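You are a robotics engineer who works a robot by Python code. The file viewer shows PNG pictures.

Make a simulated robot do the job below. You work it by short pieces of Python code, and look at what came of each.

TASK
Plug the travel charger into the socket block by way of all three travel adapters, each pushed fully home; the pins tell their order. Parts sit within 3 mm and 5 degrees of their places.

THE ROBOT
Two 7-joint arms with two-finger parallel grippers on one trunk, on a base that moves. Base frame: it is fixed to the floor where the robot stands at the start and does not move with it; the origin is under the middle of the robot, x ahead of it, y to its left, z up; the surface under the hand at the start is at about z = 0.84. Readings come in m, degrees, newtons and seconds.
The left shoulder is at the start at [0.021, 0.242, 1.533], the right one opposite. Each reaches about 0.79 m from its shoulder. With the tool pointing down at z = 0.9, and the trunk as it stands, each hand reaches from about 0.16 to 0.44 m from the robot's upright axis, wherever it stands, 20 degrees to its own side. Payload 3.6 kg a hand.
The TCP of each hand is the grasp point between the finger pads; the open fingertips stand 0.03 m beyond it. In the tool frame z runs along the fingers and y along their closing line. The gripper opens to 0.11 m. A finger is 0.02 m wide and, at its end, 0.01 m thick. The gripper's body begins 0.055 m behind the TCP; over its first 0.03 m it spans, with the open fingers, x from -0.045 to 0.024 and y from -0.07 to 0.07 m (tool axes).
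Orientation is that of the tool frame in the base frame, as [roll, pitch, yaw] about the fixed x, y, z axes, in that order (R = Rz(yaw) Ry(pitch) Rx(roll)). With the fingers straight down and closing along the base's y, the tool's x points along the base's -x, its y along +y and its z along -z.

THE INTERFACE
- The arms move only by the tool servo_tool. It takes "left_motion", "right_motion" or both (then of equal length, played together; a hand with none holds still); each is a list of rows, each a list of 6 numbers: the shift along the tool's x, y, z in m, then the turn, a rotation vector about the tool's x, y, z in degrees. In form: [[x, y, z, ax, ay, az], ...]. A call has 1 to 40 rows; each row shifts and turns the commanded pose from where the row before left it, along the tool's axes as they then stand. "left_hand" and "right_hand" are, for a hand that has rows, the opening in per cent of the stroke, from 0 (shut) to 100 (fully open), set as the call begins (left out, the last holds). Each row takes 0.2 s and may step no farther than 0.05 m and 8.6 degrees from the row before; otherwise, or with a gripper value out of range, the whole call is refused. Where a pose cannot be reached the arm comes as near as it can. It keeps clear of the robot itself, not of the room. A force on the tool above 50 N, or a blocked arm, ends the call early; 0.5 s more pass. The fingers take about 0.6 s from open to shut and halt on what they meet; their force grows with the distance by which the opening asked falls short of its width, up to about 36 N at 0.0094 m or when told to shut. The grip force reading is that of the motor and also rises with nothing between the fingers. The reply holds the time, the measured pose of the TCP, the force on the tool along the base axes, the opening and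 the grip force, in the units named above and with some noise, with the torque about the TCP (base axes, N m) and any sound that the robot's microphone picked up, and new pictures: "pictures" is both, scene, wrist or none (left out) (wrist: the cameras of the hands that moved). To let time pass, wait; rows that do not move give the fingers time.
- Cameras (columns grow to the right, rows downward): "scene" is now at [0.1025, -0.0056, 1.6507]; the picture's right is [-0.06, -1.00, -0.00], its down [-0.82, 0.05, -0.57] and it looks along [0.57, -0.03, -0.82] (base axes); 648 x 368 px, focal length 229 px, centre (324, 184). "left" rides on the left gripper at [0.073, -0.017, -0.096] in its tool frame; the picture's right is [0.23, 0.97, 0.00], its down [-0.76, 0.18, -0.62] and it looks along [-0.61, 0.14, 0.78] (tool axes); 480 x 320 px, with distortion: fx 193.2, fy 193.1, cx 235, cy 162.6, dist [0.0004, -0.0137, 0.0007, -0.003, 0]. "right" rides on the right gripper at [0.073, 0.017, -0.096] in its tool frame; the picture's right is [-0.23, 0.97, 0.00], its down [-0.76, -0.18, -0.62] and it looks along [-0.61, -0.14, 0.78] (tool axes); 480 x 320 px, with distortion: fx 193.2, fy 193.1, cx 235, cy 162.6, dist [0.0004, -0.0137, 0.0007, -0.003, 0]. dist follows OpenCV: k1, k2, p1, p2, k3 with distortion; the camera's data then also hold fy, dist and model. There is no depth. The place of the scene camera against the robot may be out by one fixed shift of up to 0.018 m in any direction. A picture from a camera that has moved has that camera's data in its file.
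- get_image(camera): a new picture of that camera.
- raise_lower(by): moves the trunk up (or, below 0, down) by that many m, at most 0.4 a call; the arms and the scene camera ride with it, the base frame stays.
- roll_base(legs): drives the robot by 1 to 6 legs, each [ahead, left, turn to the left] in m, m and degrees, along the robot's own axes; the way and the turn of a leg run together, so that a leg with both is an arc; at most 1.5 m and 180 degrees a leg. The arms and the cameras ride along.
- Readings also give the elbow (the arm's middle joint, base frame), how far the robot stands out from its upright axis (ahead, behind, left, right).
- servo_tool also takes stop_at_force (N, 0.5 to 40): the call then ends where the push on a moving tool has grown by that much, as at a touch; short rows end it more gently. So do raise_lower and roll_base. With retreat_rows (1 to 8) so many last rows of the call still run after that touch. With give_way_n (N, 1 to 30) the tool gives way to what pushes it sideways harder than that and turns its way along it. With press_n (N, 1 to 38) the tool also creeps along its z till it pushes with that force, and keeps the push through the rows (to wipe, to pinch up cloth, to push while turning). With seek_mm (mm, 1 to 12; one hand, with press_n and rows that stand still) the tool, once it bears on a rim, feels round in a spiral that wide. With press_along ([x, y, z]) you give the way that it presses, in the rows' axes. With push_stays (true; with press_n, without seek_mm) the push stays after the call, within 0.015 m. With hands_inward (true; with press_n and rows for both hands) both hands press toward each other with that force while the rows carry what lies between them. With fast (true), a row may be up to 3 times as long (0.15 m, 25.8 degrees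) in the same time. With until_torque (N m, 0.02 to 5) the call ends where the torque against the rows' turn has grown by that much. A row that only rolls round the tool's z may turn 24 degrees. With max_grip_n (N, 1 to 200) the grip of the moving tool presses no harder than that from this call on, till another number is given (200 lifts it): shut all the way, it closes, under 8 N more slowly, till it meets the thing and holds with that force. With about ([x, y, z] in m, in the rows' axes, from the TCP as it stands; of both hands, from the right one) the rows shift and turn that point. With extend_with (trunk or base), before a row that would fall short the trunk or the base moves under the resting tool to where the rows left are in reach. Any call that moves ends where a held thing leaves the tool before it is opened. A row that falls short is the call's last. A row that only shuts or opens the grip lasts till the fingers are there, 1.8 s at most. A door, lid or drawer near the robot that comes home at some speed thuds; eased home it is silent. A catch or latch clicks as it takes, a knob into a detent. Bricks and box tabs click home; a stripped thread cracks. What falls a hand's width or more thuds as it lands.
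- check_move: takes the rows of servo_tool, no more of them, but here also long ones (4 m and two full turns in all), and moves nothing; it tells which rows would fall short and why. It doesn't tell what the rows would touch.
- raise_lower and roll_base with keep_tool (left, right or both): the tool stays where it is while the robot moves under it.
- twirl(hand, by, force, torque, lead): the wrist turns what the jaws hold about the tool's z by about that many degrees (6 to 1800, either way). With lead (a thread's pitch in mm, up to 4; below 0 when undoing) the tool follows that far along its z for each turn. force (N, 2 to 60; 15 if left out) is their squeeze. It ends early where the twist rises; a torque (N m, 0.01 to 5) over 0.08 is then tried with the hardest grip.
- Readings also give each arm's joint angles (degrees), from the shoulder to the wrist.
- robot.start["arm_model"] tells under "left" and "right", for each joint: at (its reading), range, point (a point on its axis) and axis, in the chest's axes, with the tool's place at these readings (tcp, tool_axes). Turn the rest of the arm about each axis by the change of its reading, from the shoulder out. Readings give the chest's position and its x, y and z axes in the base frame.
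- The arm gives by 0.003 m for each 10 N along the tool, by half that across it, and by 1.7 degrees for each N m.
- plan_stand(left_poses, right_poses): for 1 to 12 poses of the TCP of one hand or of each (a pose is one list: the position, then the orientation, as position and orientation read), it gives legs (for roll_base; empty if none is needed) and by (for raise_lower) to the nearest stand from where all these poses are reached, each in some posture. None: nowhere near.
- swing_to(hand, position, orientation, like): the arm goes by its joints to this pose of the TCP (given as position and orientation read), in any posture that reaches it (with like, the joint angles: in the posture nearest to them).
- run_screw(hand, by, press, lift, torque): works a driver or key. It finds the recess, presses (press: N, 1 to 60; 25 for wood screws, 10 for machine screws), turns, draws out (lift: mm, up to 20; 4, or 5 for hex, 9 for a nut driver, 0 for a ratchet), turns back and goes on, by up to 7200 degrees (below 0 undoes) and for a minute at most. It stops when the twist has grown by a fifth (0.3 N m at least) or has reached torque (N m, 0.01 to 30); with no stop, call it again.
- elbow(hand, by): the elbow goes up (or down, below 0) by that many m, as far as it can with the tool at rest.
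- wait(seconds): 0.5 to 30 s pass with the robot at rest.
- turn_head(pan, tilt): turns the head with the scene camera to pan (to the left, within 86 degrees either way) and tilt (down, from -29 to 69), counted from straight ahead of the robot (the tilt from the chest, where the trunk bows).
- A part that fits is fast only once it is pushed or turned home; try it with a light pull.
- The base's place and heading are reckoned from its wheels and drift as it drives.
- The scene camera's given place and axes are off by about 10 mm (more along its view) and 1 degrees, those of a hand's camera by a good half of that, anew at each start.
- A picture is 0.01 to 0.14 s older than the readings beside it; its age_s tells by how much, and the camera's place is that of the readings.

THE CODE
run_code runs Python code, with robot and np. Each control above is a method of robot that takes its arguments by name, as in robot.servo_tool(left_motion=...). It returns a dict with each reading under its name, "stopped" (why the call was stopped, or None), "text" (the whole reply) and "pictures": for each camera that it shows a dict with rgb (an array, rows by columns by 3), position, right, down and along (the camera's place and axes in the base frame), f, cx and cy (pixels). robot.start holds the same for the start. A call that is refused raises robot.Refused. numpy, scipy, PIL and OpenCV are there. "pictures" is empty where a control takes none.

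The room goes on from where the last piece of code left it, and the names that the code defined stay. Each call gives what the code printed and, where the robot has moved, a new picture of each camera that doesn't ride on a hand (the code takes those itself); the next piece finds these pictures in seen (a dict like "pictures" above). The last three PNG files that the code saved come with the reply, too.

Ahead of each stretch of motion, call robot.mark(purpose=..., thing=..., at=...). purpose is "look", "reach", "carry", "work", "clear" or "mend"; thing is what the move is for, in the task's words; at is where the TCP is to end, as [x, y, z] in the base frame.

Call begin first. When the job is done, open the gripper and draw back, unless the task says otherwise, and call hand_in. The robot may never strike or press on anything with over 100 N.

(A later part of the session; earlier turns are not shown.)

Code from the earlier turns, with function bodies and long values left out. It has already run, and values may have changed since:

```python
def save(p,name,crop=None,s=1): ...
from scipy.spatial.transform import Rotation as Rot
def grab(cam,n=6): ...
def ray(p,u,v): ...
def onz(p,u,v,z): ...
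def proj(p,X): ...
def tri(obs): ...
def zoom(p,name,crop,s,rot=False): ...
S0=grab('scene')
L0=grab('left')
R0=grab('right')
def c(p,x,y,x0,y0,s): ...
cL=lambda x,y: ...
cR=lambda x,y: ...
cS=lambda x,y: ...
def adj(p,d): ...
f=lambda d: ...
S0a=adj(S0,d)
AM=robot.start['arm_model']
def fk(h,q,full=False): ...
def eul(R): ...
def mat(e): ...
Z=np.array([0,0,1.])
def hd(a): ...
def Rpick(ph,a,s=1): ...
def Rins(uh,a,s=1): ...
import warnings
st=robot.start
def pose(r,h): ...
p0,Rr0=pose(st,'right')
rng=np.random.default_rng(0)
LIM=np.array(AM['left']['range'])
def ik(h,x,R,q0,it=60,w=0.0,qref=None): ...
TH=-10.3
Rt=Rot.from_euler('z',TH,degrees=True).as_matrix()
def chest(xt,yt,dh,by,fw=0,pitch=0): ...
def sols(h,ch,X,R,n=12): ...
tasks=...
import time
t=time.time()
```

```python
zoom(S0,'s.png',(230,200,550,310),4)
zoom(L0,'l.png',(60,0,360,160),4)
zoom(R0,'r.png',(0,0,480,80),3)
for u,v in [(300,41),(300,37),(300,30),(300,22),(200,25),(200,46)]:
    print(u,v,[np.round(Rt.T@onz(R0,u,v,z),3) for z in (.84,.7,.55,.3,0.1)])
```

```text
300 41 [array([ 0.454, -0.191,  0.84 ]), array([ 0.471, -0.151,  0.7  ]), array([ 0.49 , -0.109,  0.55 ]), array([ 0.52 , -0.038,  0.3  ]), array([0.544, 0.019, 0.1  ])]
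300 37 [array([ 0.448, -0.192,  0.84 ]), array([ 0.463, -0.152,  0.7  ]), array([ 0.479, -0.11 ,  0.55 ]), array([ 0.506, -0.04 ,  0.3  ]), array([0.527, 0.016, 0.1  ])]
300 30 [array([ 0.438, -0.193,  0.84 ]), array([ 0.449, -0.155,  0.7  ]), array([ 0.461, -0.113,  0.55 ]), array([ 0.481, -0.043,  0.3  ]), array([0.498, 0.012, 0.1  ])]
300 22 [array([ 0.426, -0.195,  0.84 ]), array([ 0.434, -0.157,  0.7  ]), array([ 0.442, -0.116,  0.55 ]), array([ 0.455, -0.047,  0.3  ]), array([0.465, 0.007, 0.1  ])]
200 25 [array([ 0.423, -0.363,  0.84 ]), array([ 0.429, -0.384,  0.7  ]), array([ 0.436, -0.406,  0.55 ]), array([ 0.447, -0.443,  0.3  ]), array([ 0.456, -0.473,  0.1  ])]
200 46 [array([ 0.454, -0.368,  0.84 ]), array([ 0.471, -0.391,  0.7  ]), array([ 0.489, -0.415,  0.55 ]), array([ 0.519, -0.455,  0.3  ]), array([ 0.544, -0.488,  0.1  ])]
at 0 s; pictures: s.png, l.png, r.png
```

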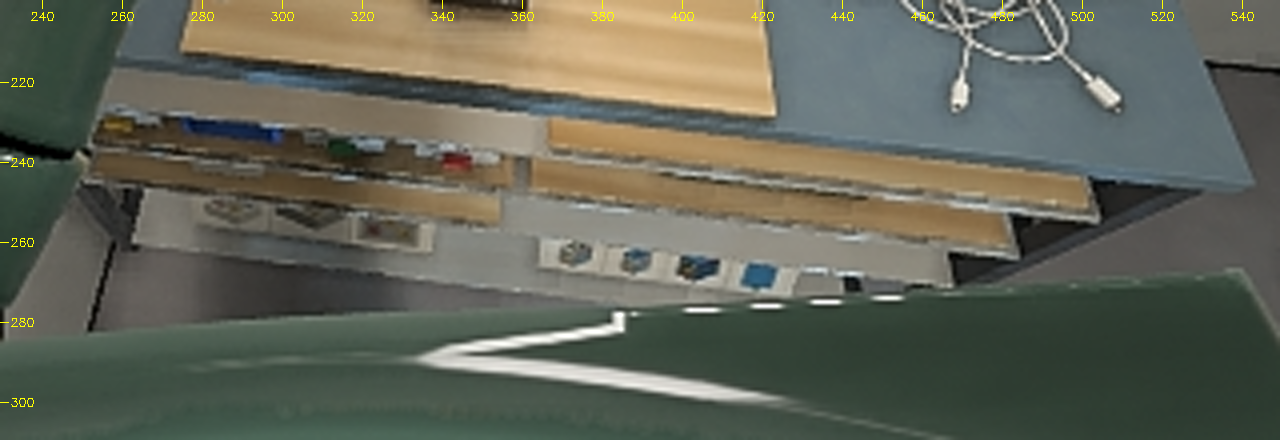

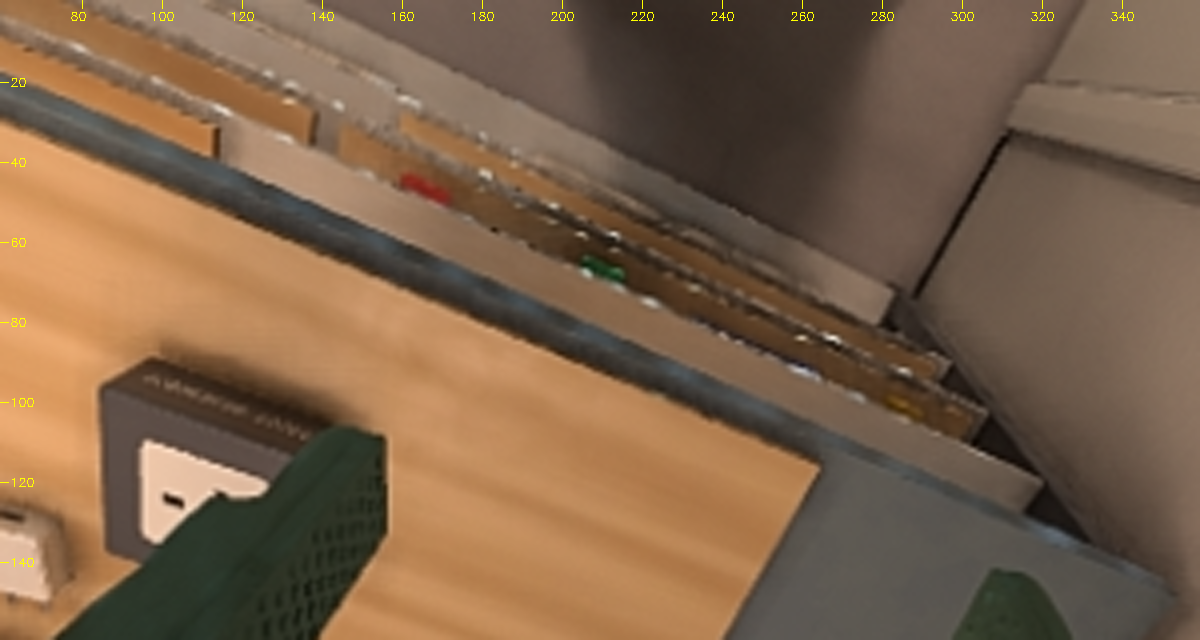

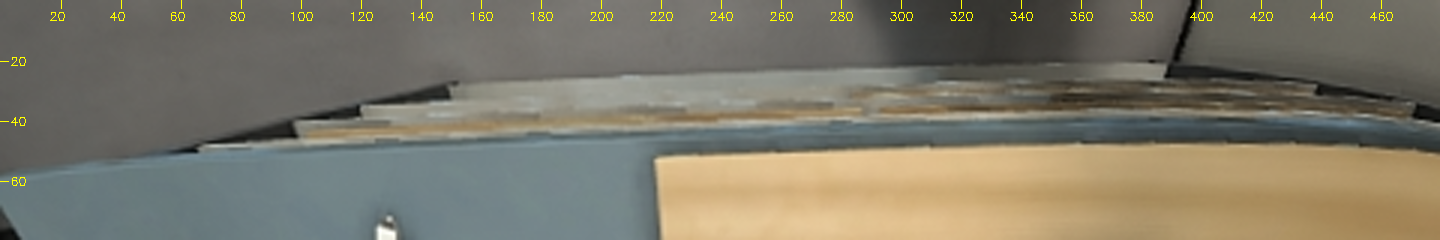

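```python
for q in [(257,262),(252,280),(256,270)]: print('wall foot',Rt.T@onz(S0a,*q,0.0))
def clear(h,ch,q):
    x,R,pts,_=fk(h,q,True);pts=pts@ch[1].T+ch[0];T=pts@Rt
    seg=np.vstack([np.linspace(T[1],T[3],6),np.linspace(T[3],T[5],6)])
    dt=np.hypot(np.maximum(0.45-seg[:,0],0),np.maximum(seg[:,2]-0.847,0)).min()
    return dt,0.49-seg[:,1].max()
def show(st_,tasks,n=24):
    ch=chest(*st_);print(st_)
    for nm,h,X,R in tasks:
        s=[a for a in sols(h,ch,X,R,n) if min(clear(h,ch,a[1]))>.09]
        for b in (-1,1):
            ss=[a for a in s if a[1][5]*b>0]
            print(' ',nm,b,len(ss),[(np.round(a[1]),np.round(Rt.T@a[2],2)) for a in ss[:2]])
tasks=[('Opick0-','right',[.772,-.127,.88],Rpick(-141,0,-1)),('Opre','right',[.772,-.127,.98],Rpick(-141,0,-1)),('Oins0-','right',[.577,-.153,.915],Rins(-101,0,-1)),
('Ypick0-','right',[.764,-.317,.88],Rpick(-139,0,-1)),
('Tpick30+','left',[.739,0,.88],Rpick(-94,30,1)),('Tpick0-','right',[.739,0,.88],Rpick(-94,0,-1)),
('Cpick45+','right',[.653,-.287,.875],Rpick(-5,45,1))]
show((0.13,0.0,25,-.40,0,0),tasks)
show((0.13,0.0,10,-.47,0.06,10),tasks)
```

```text
wall foot [ 0.4672  0.5249 -0.    ]
wall foot [0.3457 0.5257 0.    ]
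wall foot [ 0.4129  0.5168 -0.    ]
(0.13, 0.0, 25, -0.4, 0, 0)
  Opick0- -1 7 [(array([  73.,   19.,  -57.,   42.,   98., -117., -149.]), array([ 0.55, -0.16,  1.06])), (array([  66.,   12.,  -26.,   42.,   76., -129., -149.]), array([ 0.54, -0.13,  1.03]))]
  Opick0- 1 11 [(array([ 64.,   1.,   3.,  42., 128., 134., -77.]), array([ 0.52, -0.09,  1.02])), (array([ 66.,  -8.,  30.,  42., 103., 129., -84.]), array([ 0.5 , -0.06,  1.03]))]
  Opre -1 8 [(array([  88.,   22.,  -74.,   44.,  120., -123., -142.]), array([ 0.56, -0.17,  1.13])), (array([  89.,   23.,  -76.,   44.,  121., -122., -142.]), array([ 0.56, -0.17,  1.13]))]
  Opre 1 7 [(array([  98.,   23., -104.,   44., -112.,  108.,  -39.]), array([ 0.56, -0.17,  1.17])), (array([  99.,   22., -106.,   44., -109.,  107.,  -38.]), array([ 0.56, -0.17,  1.17]))]
  Oins0- -1 0 []
  Oins0- 1 0 []
  Ypick0- -1 5 [(array([ 98.,   0., 124.,  53., -95., -82., 132.]), array([ 0.54, -0.1 ,  1.16])), (array([  71.,   -1.,   62.,   53.,  -16., -122.,  151.]), array([ 0.53, -0.1 ,  1.04]))]
  Ypick0- 1 13 [(array([  84.,   47.,  -92.,   53., -120.,   99.,  -50.]), array([ 0.55, -0.3 ,  1.11])), (array([  82.,   47.,  -89.,   53., -123.,  101.,  -51.]), array([ 0.55, -0.3 ,  1.1 ]))]
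  Tpick30+ -1 0 []
  Tpick30+ 1 0 []
  Tpick0- -1 4 [(array([  92.,    3., -120.,   34.,  143.,  -90.,  162.]), array([ 0.53, -0.07,  1.13])), (array([  91.,    4., -116.,   34.,  139.,  -92.,  163.]), array([ 0.53, -0.07,  1.13]))]
  Tpick0- 1 9 [(array([  84.,    6.,  -90.,   34., -124.,  102.,  -75.]), array([ 0.53, -0.08,  1.1 ])), (array([  85.,    6.,  -95.,   34., -119.,  100.,  -74.]), array([ 0.53, -0.08,  1.1 ]))]
  Cpick45+ -1 9 [(array([ 52.,  75., -73., 124.,  48., -79., -75.]), array([ 0.46, -0.44,  1.07])), (array([ 22.,  68., -37., 124.,  49., -86., -84.]), array([ 0.43, -0.44,  1.02]))]
  Cpick45+ 1 0 []
(0.13, 0.0, 10, -0.47, 0.06, 10)
  Opick0- -1 6 [(array([  96.,    5.,  -74.,   41.,  116., -119., -144.]), array([ 0.56, -0.17,  1.04])), (array([  88.,    0.,  -48.,   41.,   98., -133., -140.]), array([ 0.55, -0.15,  1.01]))]
  Opick0- 1 8 [(array([ 105.,    5., -100.,   41., -113.,  105.,  -38.]), array([ 0.56, -0.17,  1.08])), (array([ 106.,    5., -104.,   41., -108.,  103.,  -37.]), array([ 0.56, -0.17,  1.08]))]
  Opre -1 6 [(array([ 101.,   -2.,  -52.,   32.,  113., -143., -135.]), array([ 0.55, -0.14,  1.09])), (array([  97.,   -6.,  -29.,   32.,   97., -154., -131.]), array([ 0.55, -0.12,  1.07]))]
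  Opre 1 6 [(array([ 111.,    2.,  -90.,   32., -128.,  124.,  -51.]), array([ 0.55, -0.15,  1.12])), (array([ 112.,    2.,  -94.,   32., -123.,  122.,  -51.]), array([ 0.55, -0.15,  1.12]))]
  Oins0- -1 0 []
  Oins0- 1 0 []
  Ypick0- -1 6 [(array([  99.,   31.,  -85.,   54.,  124., -114., -161.]), array([ 0.55, -0.31,  1.06])), (array([  77.,   16.,  -21.,   54.,   97., -158., -145.]), array([ 0.55, -0.25,  0.97]))]
  Ypick0- 1 12 [(array([ 105.,   31., -100.,   54., -115.,  105.,  -52.]), array([ 0.55, -0.31,  1.08])), (array([ 103.,   31.,  -94.,   54., -121.,  108.,  -53.]), array([ 0.55, -0.31,  1.07]))]
  Tpick30+ -1 5 [(array([102.,  15., -98.,  59., 143., -79., 145.]), array([0.46, 0.36, 1.07])), (array([ 107.,   14., -109.,   59.,  152.,  -73.,  140.]), array([0.46, 0.35, 1.09]))]
  Tpick30+ 1 10 [(array([102.,  15., -98.,  59., -82.,  79., -79.]), array([0.46, 0.36, 1.07])), (array([  89.,   14.,  -70.,   59., -114.,   96.,  -81.]), array([0.46, 0.35, 1.01]))]
  Tpick0- -1 1 [(array([ 109.,  -15., -119.,   29.,  152., -100.,  164.]), array([ 0.52, -0.07,  1.09]))]
  Tpick0- 1 5 [(array([ 101.,  -13.,  -91.,   29., -124.,  110.,  -80.]), array([ 0.53, -0.08,  1.07])), (array([ 102.,  -13.,  -93.,   29., -122.,  110.,  -80.]), array([ 0.53, -0.08,  1.07]))]
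  Cpick45+ -1 3 [(array([ 66.,  58., -61., 128.,  64., -99., -82.]), array([ 0.45, -0.44,  0.97])), (array([  60.,   56.,  -54.,  128.,   65., -102.,  -84.]), array([ 0.45, -0.44,  0.95]))]
  Cpick45+ 1 0 []
at 0 s; pictures: none, as the robot has not moved
```

```python
from scipy.spatial.transform import Slerp
class G: pass
g=G(); g.r=robot.start
def upd(r,pr=True):
    g.r=r
    if pr:
        print('t',r['clock'],'stopped:',r['stopped'])
        for h in('left','right'):
            if h+'_position' in r and (pr is True or pr==h): print(h,r[h+'_position'],r[h+'_orientation'],'F',r[h+'_ft_force'],'T',r[h+'_torque'],'w',r[h+'_width'],r[h+'_grasp_force'],'q',r[h+'_joint angles'],'el',r[h+'_elbow'])
    return r
def path(p,R,wps,step=.04,ang=8,n=None,ease=False):
    """poses through the waypoints"""
    out=[]
    for (p1,R1) in wps:
        p1=np.array(p1,float);rv=Rot.from_matrix(R1@R.T).as_rotvec()
        k=n or max(1,int(np.ceil(max(np.linalg.norm(p1-p)/step,np.degrees(np.linalg.norm(rv))/ang)-1e-9)))
        for i in range(1,k+1):
            t=i/k; out.append((p+(p1-p)*t,Rot.from_rotvec(rv*t).as_matrix()@R))
        p,R=p1,R1
    return out
def torows(p,R,poses):
    rows=[]
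    for p1,R1 in poses:
        rows.append([float(v) for v in np.r_[R.T@(p1-p),Rot.from_matrix(R.T@R1).as_rotvec(degrees=True)]]);p,R=p1,R1
    return rows
def rowsto(h,wps,**k):
    p,R=pose(g.r,h);return torows(p,R,path(p,R,wps,**k))
def chnow(): return np.array(g.r['chest position']),np.array(g.r['chest axes']).T
def follow(h,poses,ch=None,q=None,pr=True):
    ch=ch or chnow();q=np.array(g.r[h+'_joint angles']) if q is None else q
    for i,(p,R) in enumerate(poses):
        q,e=ik(h,ch[1].T@(np.array(p)-ch[0]),ch[1].T@R,q)
        if pr and (i%3==0 or i==len(poses)-1 or e>1e-3): print(i,np.round(q),round(e,4),np.round(Rt.T@(ch[1]@fk(h,q,True)[2][3]+ch[0]),2),np.round(clear(h,ch,q),2))
    return q
pl,Rl=pose(g.r,'left')
LW=[([.45,.13,1.20],Rpick(-55,42,-1))]
ql=follow('left',path(pl,Rl,LW))
for by in(-.1,-.2,-.27):
    ql=follow('left',LW,(np.array([0,0,1.533+by]),np.eye(3)),ql)
print(robot.check_move(left_motion=rowsto('left',LW))['text'])
XR,RR=np.array([.46,-.32,1.2]),Rpick(-150,0,-1)
for a in sols('right',chnow(),XR,RR,30):
    if a[1][5]>0: print(np.round(a[1]),np.round(a[2],2))
```

```text
0 [  21.   -3.  -27.   95.   64. -143.   80.] 0.0 [0.12 0.24 1.25] [0.5  0.25]
3 [  20.   10.  -30.  105.   62. -120.   53.] 0.0 [0.1  0.3  1.25] [0.51 0.19]
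6 [ 17.  19. -26. 108.  65. -98.  22.] 0.0 [0.07 0.35 1.26] [0.51 0.14]
8 [ 16.  23. -22. 107.  73. -87.  -0.] 0.0 [0.06 0.37 1.26] [0.51 0.12]
0 [  27.   27.  -23.  116.   85. -102.   18.] 0.0 [0.1  0.4  1.19] [0.48 0.09]
0 [  42.   30.  -25.  118.  100. -114.   36.] 0.0 [0.15 0.42 1.15] [0.42 0.07]
0 [  56.   32.  -28.  116.  111. -119.   45.] 0.0001 [0.18 0.43 1.13] [0.39 0.06]
every row is in reach
[  65.   52.  -79.   89. -135.   96.  -22.] [ 0.22 -0.47  1.45]
[  58.   51.  -70.   89. -141.  102.  -26.] [ 0.21 -0.47  1.43]
[  53.   49.  -61.   89. -148.  108.  -30.] [ 0.21 -0.46  1.41]
[  52.   49.  -60.   89. -148.  108.  -30.] [ 0.21 -0.46  1.41]
[ 101.   44. -136.   89.  -96.   62.   -8.] [ 0.26 -0.44  1.56]
[  49.   48.  -55.   89. -153.  112.  -33.] [ 0.2  -0.46  1.4 ]
[ 31.  27. -16.  89. 156. 146. -73.] [ 0.19 -0.38  1.31]
[  32.   -5.   21.   89.   92.  161. -124.] [ 0.21 -0.22  1.28]
[  32.   -5.   21.   89.   92.  161. -124.] [ 0.21 -0.22  1.28]
[  32.   -5.   21.   89.   92.  161. -125.] [ 0.21 -0.22  1.28]
[  32.   -5.   21.   89.   92.  161. -124.] [ 0.21 -0.22  1.28]
[  32.   -5.   21.   89.   92.  161. -124.] [ 0.21 -0.22  1.28]
[ 106.   39. -145.   89.  -87.   55.   -8.] [ 0.27 -0.43  1.58]
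[  43.   44.  -45.   89. -162.  119.  -40.] [ 0.2  -0.44  1.37]
[ 32.  30. -20.  89. 162. 142. -68.] [ 0.19 -0.39  1.31]
[  43.   44.  -45.   89. -162.  119.  -40.] [ 0.2  -0.44  1.37]
[ 32.  30. -20.  89. 162. 142. -68.] [ 0.19 -0.39  1.31]
[ 106.   39. -145.   89.  -87.   55.   -8.] [ 0.27 -0.43  1.58]
[  43.   44.  -45.   89. -162.  119.  -40.] [ 0.2  -0.44  1.37]
at 0 s; pictures: scene
```

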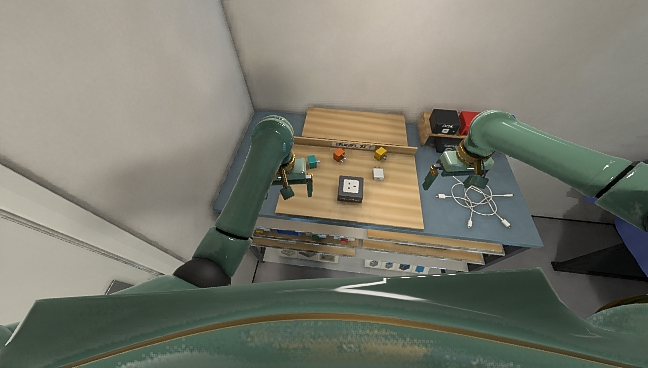

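```python
for LW in ([([.49,.09,1.22],Rpick(-25,55,-1))],[([.50,.10,1.24],Rpick(-25,65,-1))]):
    ql=follow('left',path(pl,Rl,LW),pr=False);print(ql)
    for by in(-.1,-.15,-.2,-.25):
        ql=follow('left',LW,(np.array([0,0,1.533+by]),np.eye(3)),ql)
    ch=chest(.125,-.03,18,-.44,.04,5);print('final',clear('left',ch,ql),Rt.T@(ch[1]@fk('left',ql)[0]+ch[0]))
```

```text
[ 20.5446  23.827  -40.5824 109.2811  29.2458 -66.1335  43.1789]
0 [ 29.  22. -36. 119.  44. -88.  50.] 0.0 [0.12 0.37 1.19] [0.47 0.12]
0 [ 34.  20. -34. 121.  52. -99.  54.] 0.0 [0.14 0.37 1.15] [0.43 0.12]
0 [  41.   18.  -32.  122.   61. -110.   60.] 0.0 [0.17 0.36 1.12] [0.39 0.13]
0 [  49.   16.  -30.  122.   71. -120.   66.] 0.0 [0.2  0.36 1.1 ] [0.35 0.13]
final (np.float64(0.14722357044282108), np.float64(0.13107452061911112)) [0.5942 0.2171 0.9875]
[ 18.9297  26.8822 -40.1117 110.0126  20.1432 -52.5121  43.1468]
0 [ 28.  27. -37. 120.  35. -73.  48.] 0.0 [0.1  0.39 1.19] [0.48 0.1 ]
0 [ 34.  26. -35. 123.  44. -83.  51.] 0.0 [0.13 0.39 1.16] [0.44 0.1 ]
0 [ 41.  24. -33. 124.  52. -94.  55.] 0.0 [0.16 0.39 1.13] [0.4 0.1]
0 [  48.   22.  -31.  124.   61. -103.   60.] 0.0 [0.19 0.39 1.11] [0.37 0.1 ]
final (np.float64(0.16179429533622833), np.float64(0.1038118666640927)) [0.6023 0.2302 1.0066]
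at 0 s; pictures: none, as the robot has not moved
```

```python
LW=[([.49,.09,1.22],Rpick(-25,55,-1))]
robot.mark(purpose='clear',thing='left hand, ahead of lowering the trunk',at=[.49,.09,1.22])
upd(robot.servo_tool(left_motion=rowsto('left',LW),left_hand=70),'left')
XR,RR=np.array([.46,-.32,1.22]),Rpick(-150,0,-1)
robot.mark(purpose='reach',thing='orange travel adapter',at=list(XR))
upd(robot.swing_to(hand='right',position=list(XR),orientation=list(eul(RR)),like=[62,52,-75,89,-137,98,-24]))
print(g.r['text'])
R1=grab('right');L1=grab('left');save(R1,'r.png',s=2.5);save(L1,'l.png',s=2.5)
```

```text
t 2.1 stopped: None
left [0.4884, 0.0894, 1.2203] [179.8, 54.8, 154.7] F [0.1, -0.4, -0.5] T [0.02, -0.01, 0.03] w 0.077 0.1 q [19.9, 23.2, -39.6, 109.6, 29.6, -66.8, 42.1] el [0.141, 0.3495, 1.2655]
t 7.0 stopped: None
left [0.4887, 0.0896, 1.2201] [180.0, 54.9, 154.8] F [-0.6, -0.6, 0.5] T [0.01, 0.02, 0.0] w 0.077 0.0 q [19.9, 23.2, -39.6, 109.5, 29.7, -66.8, 42.1] el [0.1422, 0.3456, 1.2646]
right [0.4599, -0.3204, 1.2183] [-179.7, 0.2, 30.2] F [0.4, -1.7, 0.0] T [0.02, -0.02, -0.01] w 0.1099 0.0 q [65.6, 52.5, -77.1, 90.8, -135.7, 100.5, -23.6] el [0.2179, -0.473, 1.4509]
clock: 7.0
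left_position: [0.4887, 0.0896, 1.2201]
left_orientation: [180.0, 54.9, 154.8]
left_ft_force: [-0.6, -0.6, 0.5]
left_torque: [0.01, 0.02, 0.0]
left_width: 0.077
left_grasp_force: 0.0
left_joint angles: [19.9, 23.2, -39.6, 109.5, 29.7, -66.8, 42.1]
left_elbow: [0.1422, 0.3456, 1.2646]
right_position: [0.4599, -0.3204, 1.2183]
right_orientation: [-179.7, 0.2, 30.2]
right_ft_force: [0.4, -1.7, 0.0]
right_torque: [0.02, -0.02, -0.01]
right_width: 0.1099
right_grasp_force: 0.0
right_joint angles: [65.6, 52.5, -77.1, 90.8, -135.7, 100.5, -23.6]
right_elbow: [0.2179, -0.473, 1.4509]
trunk travel left (down, up): [-0.646, 0.117]
robot x, y, heading: [-0.0016, -0.0008, 0.2]
stands out: [0.558, 0.27, 0.42, 0.543]
chest position: [0.0021, 0.0001, 1.5327]
chest axes: [[1.0, 0.0, -0.0036], [0.0, 1.0, 0.0], [0.0036, 0.0, 1.0]]
head pan, tilt: [-3.3, 55.3]
at 7 s; pictures: scene, r.png, l.png
```

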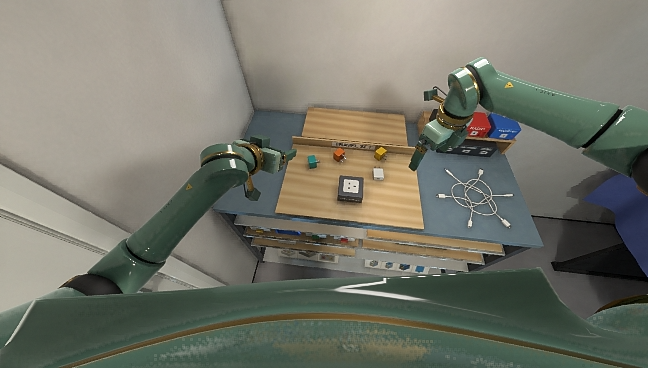

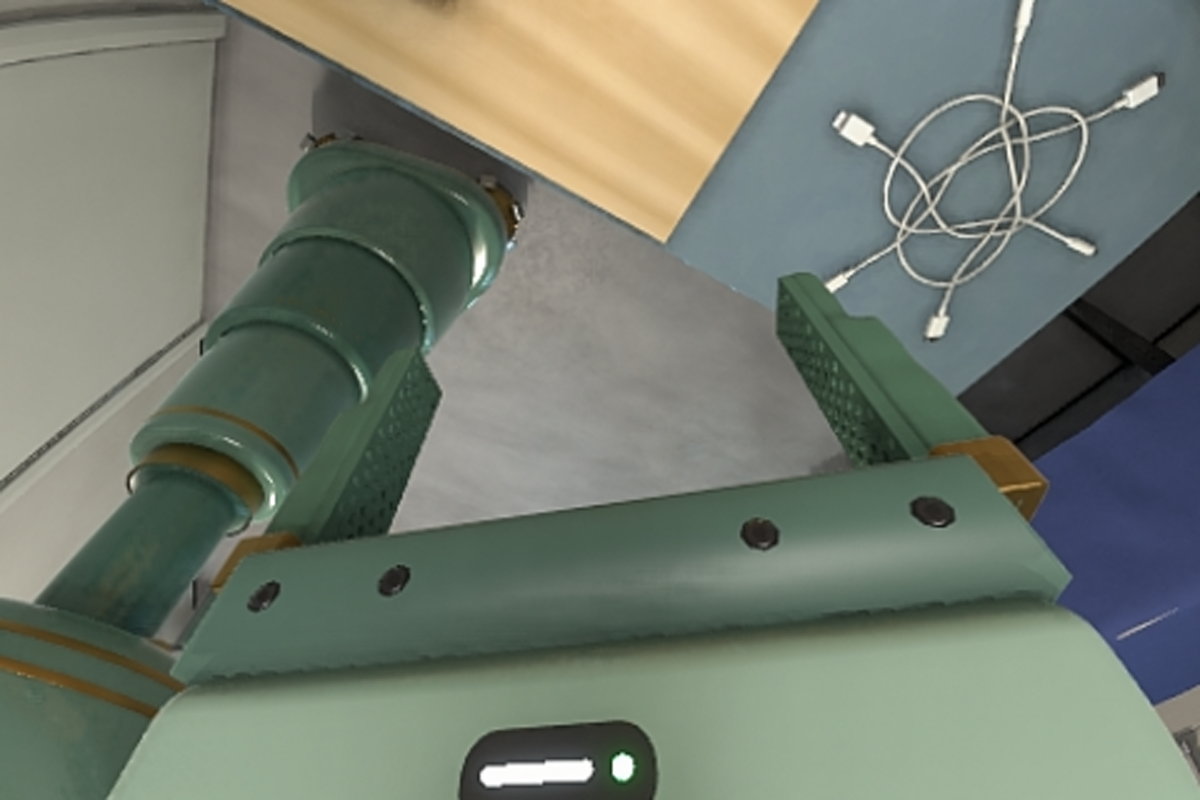

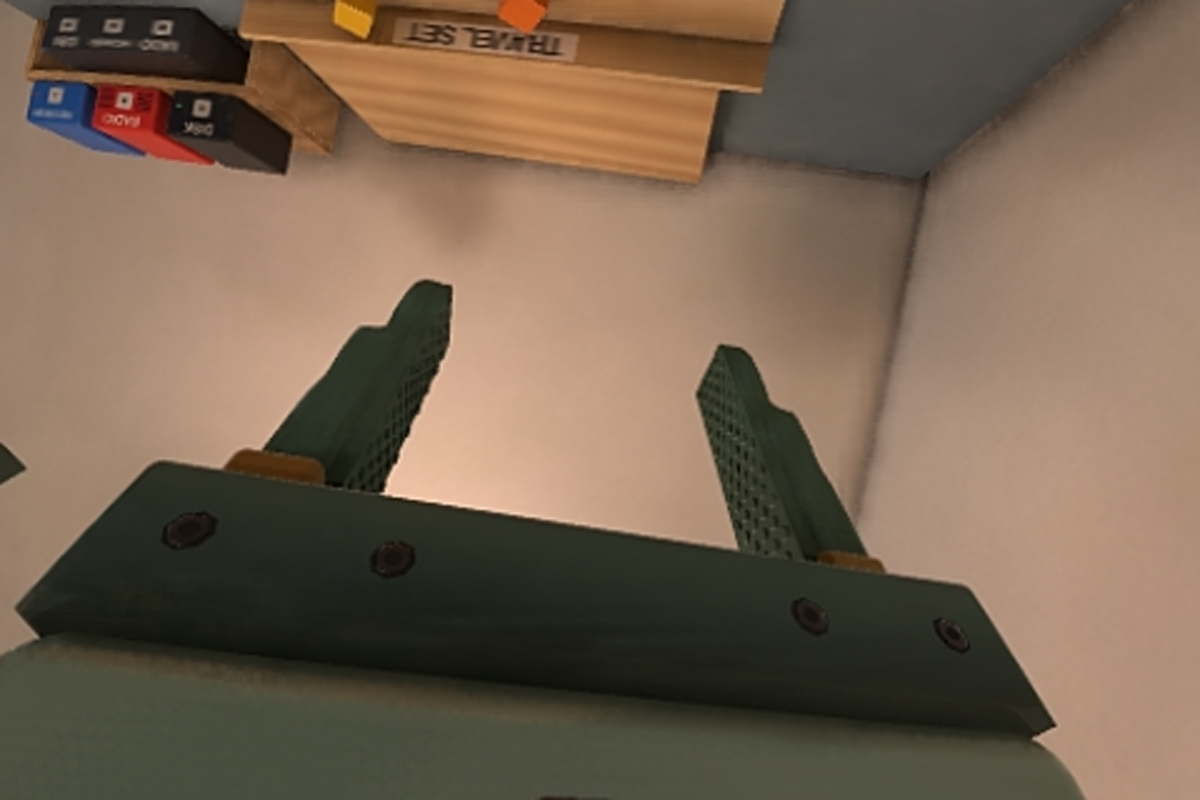

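```python
zoom(R1,'r.png',(90,20,230,150),7)
for q in [(304,146),(320,138),(350,138),(400,150),(450,170),(490,178),(520,210),(515,240),(505,245),(480,295),(290,190)]:
    print(q,[np.round(onz(*c(R1,*q,0,0,2.5),z)[:2],3) for z in (0.05,.12,.2,.3)])
print('wall',[Rt.T@onz(*c(R1,*q,0,0,2.5),0.0) for q in [(222,40),(212,200),(205,320)]])
print('wall',[Rt.T@onz(*c(L1,*q,0,0,2.5),0.843) for q in [(925,178),(1130,5)]])
zoom(L1,'l.png',(80,0,330,60),5)
S1=grab('scene');zoom(S1,'s.png',(400,45,520,180),6)
```

```text
(304, 146) [array([0.122, 0.272]), array([0.145, 0.241]), array([0.171, 0.204]), array([0.203, 0.159])]
(320, 138) [array([0.151, 0.236]), array([0.172, 0.206]), array([0.196, 0.172]), array([0.226, 0.13 ])]
(350, 138) [array([0.171, 0.169]), array([0.191, 0.143]), array([0.214, 0.113]), array([0.242, 0.076])]
(400, 150) [array([0.178, 0.056]), array([0.198, 0.036]), array([0.22 , 0.014]), array([ 0.248, -0.014])]
(450, 170) [array([ 0.168, -0.062]), array([ 0.188, -0.075]), array([ 0.212, -0.09 ]), array([ 0.24 , -0.109])]
(490, 178) [array([ 0.179, -0.157]), array([ 0.198, -0.165]), array([ 0.221, -0.174]), array([ 0.249, -0.185])]
(520, 210) [array([ 0.126, -0.242]), array([ 0.148, -0.245]), array([ 0.174, -0.249]), array([ 0.206, -0.253])]
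(515, 240) [array([ 0.047, -0.245]), array([ 0.074, -0.248]), array([ 0.105, -0.251]), array([ 0.143, -0.256])]
(505, 245) [array([ 0.026, -0.222]), array([ 0.054, -0.227]), array([ 0.086, -0.231]), array([ 0.126, -0.238])]
(480, 295) [array([-0.136, -0.181]), array([-0.099, -0.188]), array([-0.056, -0.196]), array([-0.003, -0.205])]
(290, 190) [array([0.008, 0.311]), array([0.037, 0.277]), array([0.07 , 0.238]), array([0.112, 0.19 ])]
wall [array([0.193 , 0.5026, 0.    ]), array([-0.1904,  0.5072,  0.    ]), array([-0.5893,  0.5155,  0.    ])]
wall [array([1.0773, 0.5149, 0.843 ]), array([0.7506, 0.5082, 0.843 ])]
at 7 s; pictures: r.png, l.png, s.png
```

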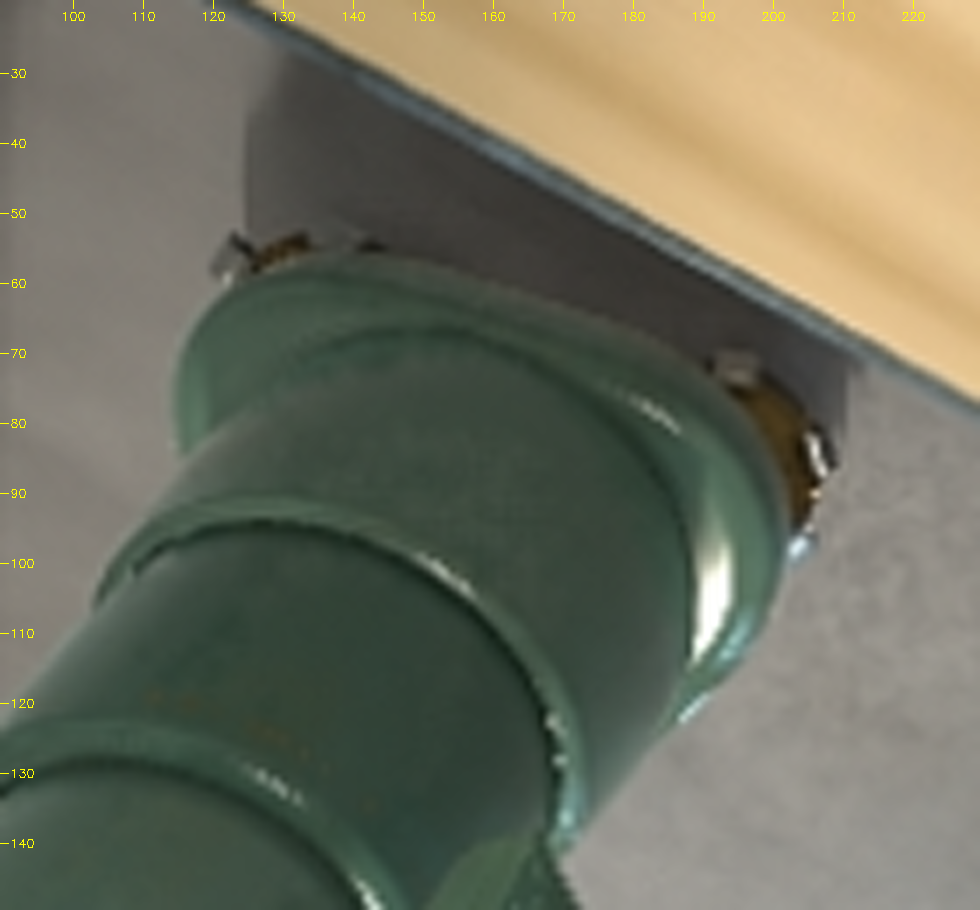

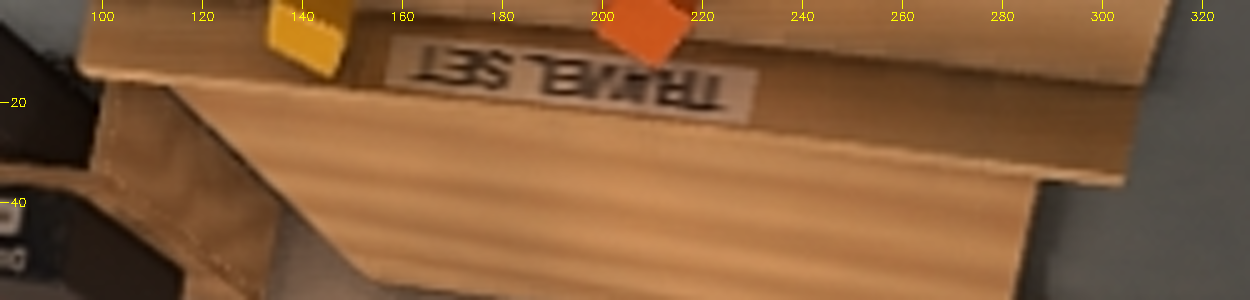

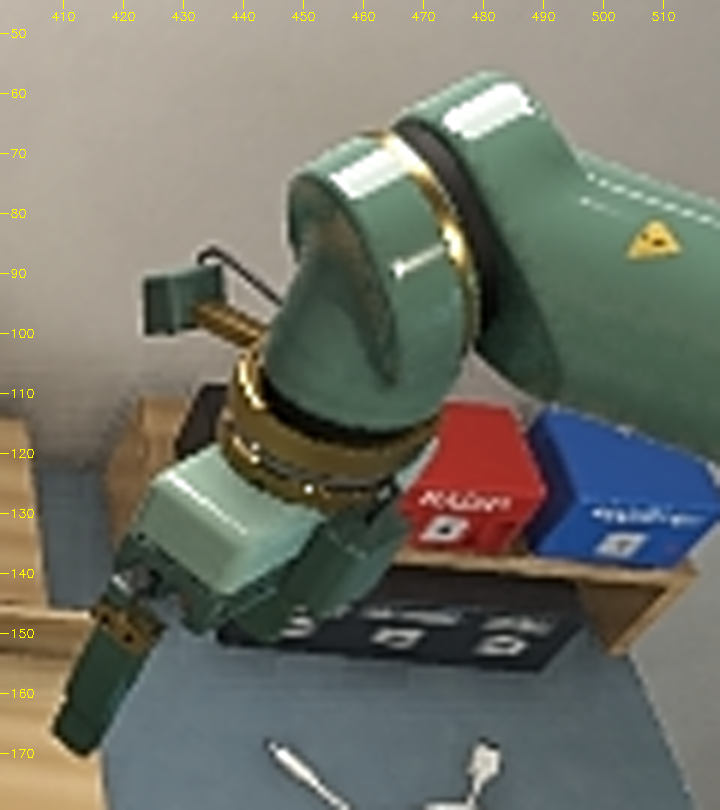

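```python
robot.mark(purpose='reach',thing='orange travel adapter',at=[.46,-.32,1.03])
upd(robot.raise_lower(by=-.23,keep_tool='both'))
print(g.r['chest position'],g.r['chest axes'])
if not g.r['stopped']:
    upd(robot.raise_lower(by=-.19))
    print(g.r['chest position'],g.r['chest axes'],g.r['stands out'],g.r['robot x, y, heading'])
L2=grab('left');save(L2,'l.png',s=2.5);R2=grab('right');save(R2,'r.png',s=2.5)
```

```text
t 10.9 stopped: None
left [0.4888, 0.0895, 1.2205] [180.0, 54.9, 154.8] F [0.8, -0.1, -0.1] T [0.0, -0.02, 0.0] w 0.077 0.0 q [48.0, 16.8, -30.1, 127.5, 69.9, -122.7, 68.6] el [0.2708, 0.3184, 1.102]
right [0.4611, -0.3201, 1.2204] [-179.7, 0.2, 30.1] F [0.5, 0.3, -0.5] T [-0.01, 0.0, -0.01] w 0.1099 0.0 q [99.6, 56.4, -78.2, 97.8, -134.3, 134.8, -37.7] el [0.2374, -0.484, 1.3289]
[0.0229, 0.0004, 1.3028] [[0.9979, 0.0, -0.0642], [0.0, 1.0, 0.0001], [0.0642, -0.0001, 0.9979]]
t 13.8 stopped: None
left [0.4886, 0.0887, 1.0305] [179.8, 55.1, 155.0] F [1.1, -1.4, -0.3] T [0.03, 0.02, 0.02] w 0.077 0.1 q [69.7, 33.0, -47.6, 139.2, 76.3, -117.8, 90.3] el [0.3366, 0.3933, 0.976]
right [0.4603, -0.3196, 1.0302] [-179.8, 0.1, 30.1] F [0.5, -0.2, 0.2] T [0.02, 0.0, 0.0] w 0.1099 0.0 q [112.5, 64.4, -80.8, 111.5, -127.9, 132.8, -29.9] el [0.2585, -0.5122, 1.141]
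[0.08, -0.0001, 1.113] [[0.9752, 0.0, -0.2214], [0.0, 1.0, 0.0001], [0.2214, -0.0001, 0.9752]] [0.558, 0.27, 0.468, 0.579] [-0.0017, -0.0008, 0.2]
at 14 s; pictures: scene, l.png, r.png
```

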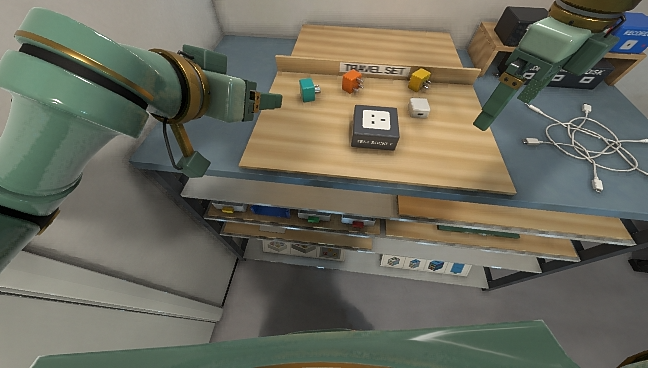

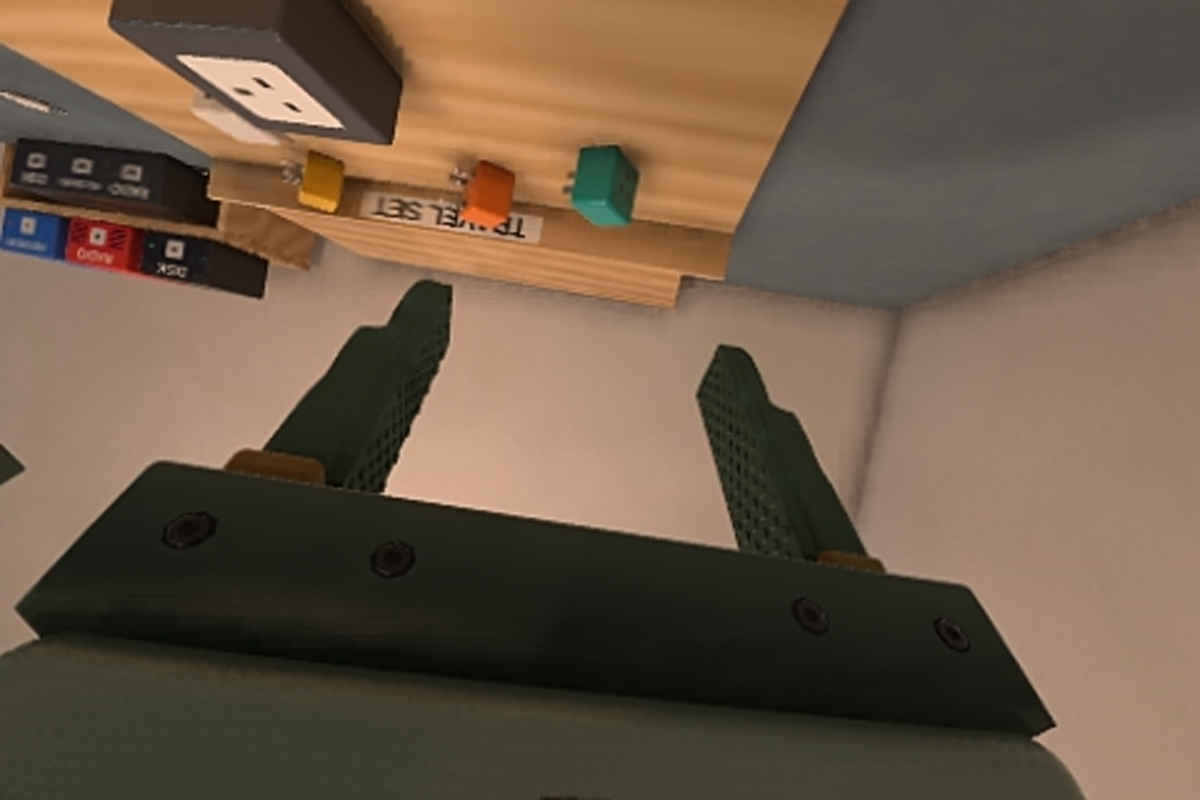

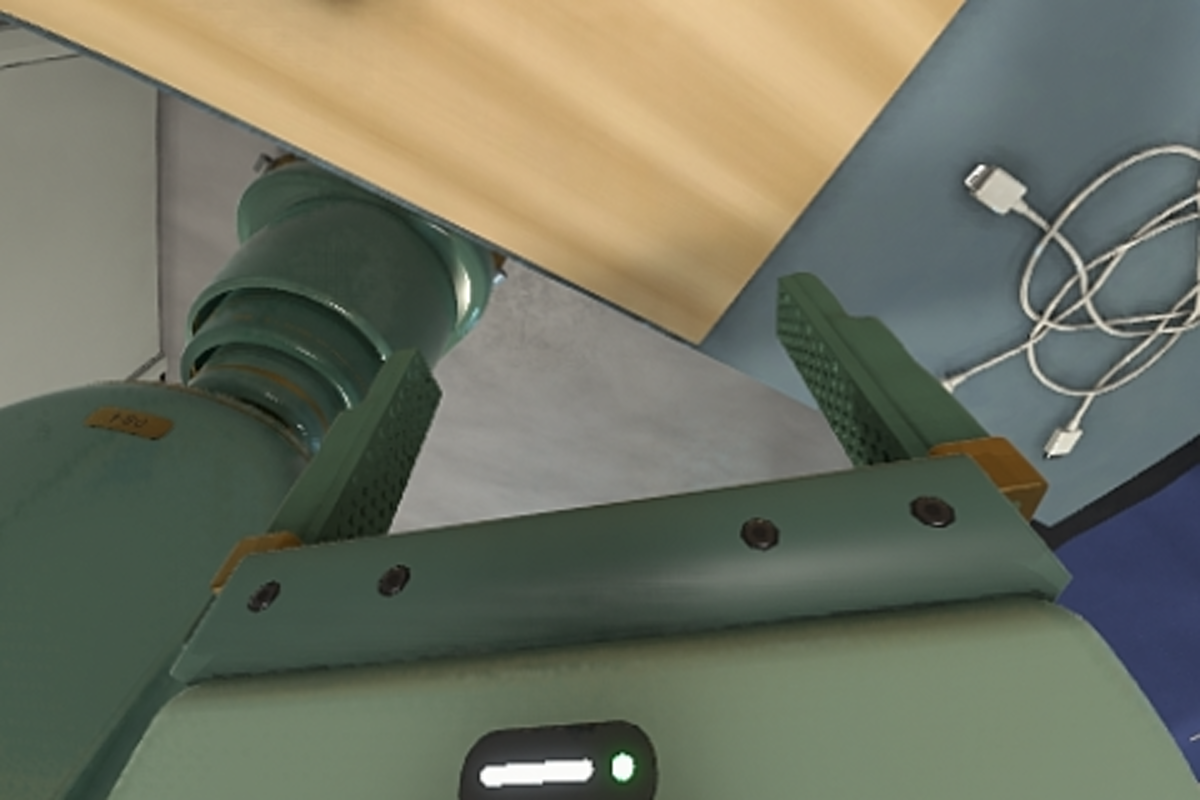

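```python
S2=grab('scene');zoom(S2,'s.png',(285,55,445,160),7);zoom(L2,'l.png',(60,20,270,100),6)
pl,Rl=pose(g.r,'left');ch=chnow()
def swivel(h,X,R,q,ch,dirn,n=14):
    out=[]
    for i in range(n):
        xx,RR,pts,axs=fk(h,q,True);J=np.vstack([np.cross(axs,xx-pts).T,0.3*axs.T]);v=np.linalg.svd(J)[2][-1]
        if i==0:
            dz=(ch[1]@(fk(h,q+v,True)[2][3]-pts[3]))[2]; v=v*np.sign(dz)*dirn
        elif v@vp<0:v=-v
        vp=v
        q,e=ik(h,ch[1].T@(X-ch[0]),ch[1].T@R,q+12*v)
        print(np.round(q),round(e,4),np.round(Rt.T@(ch[1]@fk(h,q,True)[2][3]+ch[0]),3))
swivel('left',pl,Rl,np.array(g.r['left_joint angles']),ch,-1,10)
```

```text
[  64.   28.  -42.  139.   77. -124.   88.] 0.0 [0.263 0.424 0.947]
[  59.   22.  -36.  139.   78. -131.   86.] 0.0 [0.262 0.397 0.921]
[  54.   16.  -31.  139.   78. -138.   83.] 0.0 [0.259 0.364 0.898]
[  51.    9.  -26.  139.   78. -145.   79.] 0.0 [0.255 0.327 0.879]
[  47.    1.  -22.  139.   77. -151.   75.] 0.0001 [0.25  0.286 0.866]
[  44.   -7.  -18.  139.   74. -155.   70.] 0.0001 [0.244 0.245 0.86 ]
[  42.  -14.  -15.  139.   70. -157.   63.] 0.0002 [0.238 0.207 0.86 ]
[  41.  -20.  -13.  139.   65. -157.   55.] 0.0001 [0.232 0.175 0.864]
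[  40.  -21.  -12.  139.   63. -157.   53.] 0.0002 [0.231 0.168 0.865]
[  40.  -21.  -12.  139.   63. -157.   53.] 0.0002 [0.231 0.168 0.865]
at 14 s; pictures: s.png, l.png
```

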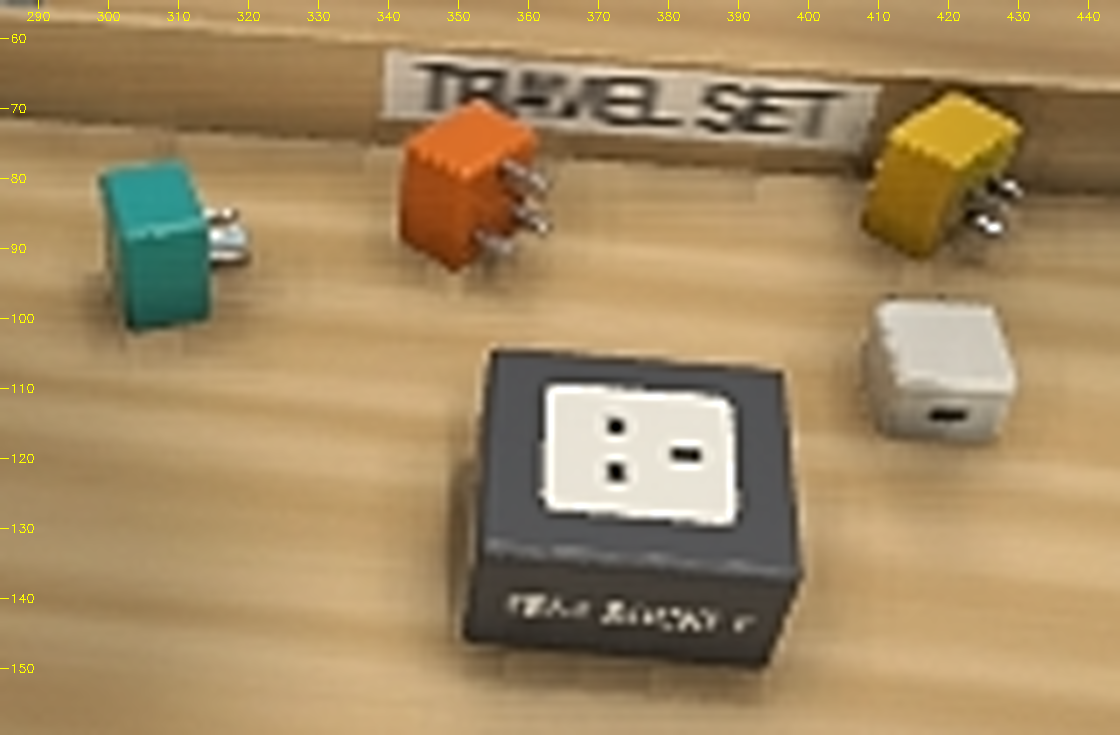

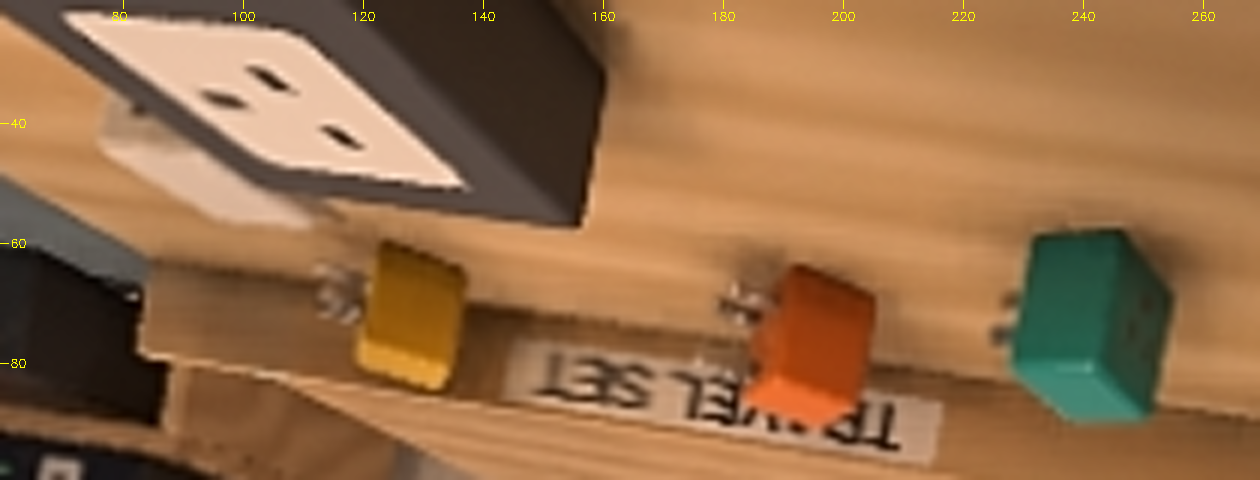

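```python
for q in [(0,405),(60,388),(130,381),(190,388),(260,415),(310,450),(300,280),(330,300),(400,210)]:
    d=ray(*c(R2,*q,0,0,2.5));print(q,R2['position']+d*(-R2['position'][1])/d[1])
def chest2(xt,yt,dh,by=-.42):
    fw=np.interp(-by,[0,.23,.42,.55],[.002,.023,.08,.14]);pt=np.interp(-by,[0,.23,.42,.55],[.2,3.7,12.8,22])
    return chest(xt,yt,dh,by,fw,pt)
def show2(st_,tasks,n=16,b=1):
    ch=chest2(*st_);print(st_)
    for nm,h,X,R in tasks:
        s=[a for a in sols(h,ch,X,R,n) if min(clear(h,ch,a[1]))>.06 and a[1][5]*b>=0]
        print(' ',nm,len(s),[(np.round(a[1]),np.round(Rt.T@a[2],2)) for a in s[:2]])
tasks=[('Opick','right',[.772,-.127,.88],Rpick(-141,12,-1)),('Opre','right',[.782,-.118,.94],Rpick(-141,12,-1)),('Oins','right',[.575,-.165,.915],Rins(-101,12,-1)),
('Ypick','right',[.764,-.317,.88],Rpick(-139,0,-1)),('Tpick0-','right',[.739,0,.88],Rpick(-94,10,-1))]
show2((.165,0,10),tasks)
```

```text
(0, 405) [0.2495 0.     0.8949]
(60, 388) [0.2323 0.     0.8548]
(130, 381) [0.1966 0.     0.7986]
(190, 388) [0.1412 0.     0.7365]
(260, 415) [0.0135 0.     0.631 ]
(310, 450) [-0.1782  0.      0.5058]
(300, 280) [0.1509 0.     0.4989]
(330, 300) [0.0719 0.     0.4058]
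(400, 210) [0.1083 0.     0.0438]
(0.165, 0, 10)
  Opick 9 [(array([ 100.,    6.,  -94.,   49., -129.,  120.,  -37.]), array([ 0.61, -0.17,  1.09])), (array([ 102.,    6., -100.,   49., -122.,  116.,  -35.]), array([ 0.61, -0.17,  1.1 ]))]
  Opre 2 [(array([ 105.,    2.,  -92.,   42., -132.,  128.,  -45.]), array([ 0.61, -0.15,  1.12])), (array([ 101.,    2.,  -80.,   42., -151.,  137.,  -51.]), array([ 0.61, -0.15,  1.1 ]))]
  Oins 2 [(array([ 51.,  70., -64., 125., -42.,  30., -95.]), array([ 0.44, -0.49,  1.02])), (array([-47., 136.,  12., 125.,  54.,  52., 170.]), array([ 0.55, -0.39,  1.2 ]))]
  Ypick 9 [(array([  99.,   41.,  -91.,   77., -125.,  104.,  -39.]), array([ 0.59, -0.36,  1.09])), (array([  94.,   41.,  -83.,   77., -132.,  109.,  -42.]), array([ 0.58, -0.36,  1.07]))]
  Tpick0- 2 [(array([  95.,   -9.,  -83.,   49., -149.,  124.,  -72.]), array([ 0.59, -0.09,  1.07])), (array([ 103.,  -10., -100.,   49., -124.,  111.,  -64.]), array([ 0.59, -0.09,  1.1 ]))]
at 14 s; pictures: none, as the robot has not moved
```

```python
robot.mark(purpose='clear',thing='left elbow, away from the wall',at=list(pl))
upd(robot.elbow(hand='left',by=-.04),'left');print(Rt.T@np.array(g.r['left_elbow']),g.r['stands out'])
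d=Rot.from_euler('z',.8,degrees=True).apply(Rt@np.array([.157,-.005,0]))
print(d)
robot.mark(purpose='reach',thing='orange travel adapter',at=[.60,-.37,1.03])
upd(robot.roll_base(legs=[[float(d[0]),float(d[1]),-2.0]]))
print(g.r['robot x, y, heading'],g.r['chest position'],Rt.T@np.array(g.r['left_elbow']))
L3=grab('left');R3=grab('right');S3=grab('scene')
save(L3,'l.png',s=2.5);save(R3,'r.png',s=2.5)
```

```text
t 14.7 stopped: None
left [0.4884, 0.0898, 1.0294] [179.9, 55.0, 154.9] F [-0.8, -0.2, -0.3] T [-0.02, -0.01, 0.0] w 0.077 0.0 q [62.9, 27.0, -40.2, 139.2, 77.5, -125.8, 87.5] el [0.3331, 0.3651, 0.9459]
[0.2625 0.4188 0.9459] [0.558, 0.27, 0.44, 0.58]
[ 0.154  -0.0308  0.    ]
t 17.6 stopped: None
left [0.6452, 0.0394, 1.0292] [179.9, 54.9, 152.9] F [-1.1, 0.0, -1.0] T [0.01, 0.0, 0.02] w 0.077 0.1 q [63.0, 27.0, -40.3, 139.2, 77.4, -125.8, 87.6] el [0.5008, 0.3201, 0.9396]
right [0.6035, -0.369, 1.0289] [-179.9, 0.1, 28.1] F [0.2, -0.1, 0.5] T [0.01, -0.02, -0.02] w 0.1099 0.1 q [112.4, 64.3, -80.8, 111.5, -127.9, 132.8, -29.9] el [0.3898, -0.5525, 1.1404]
[0.154, -0.035, -2.1] [0.2349, -0.0365, 1.1126] [0.4355 0.4045 0.9396]
at 18 s; pictures: scene, l.png, r.png
```

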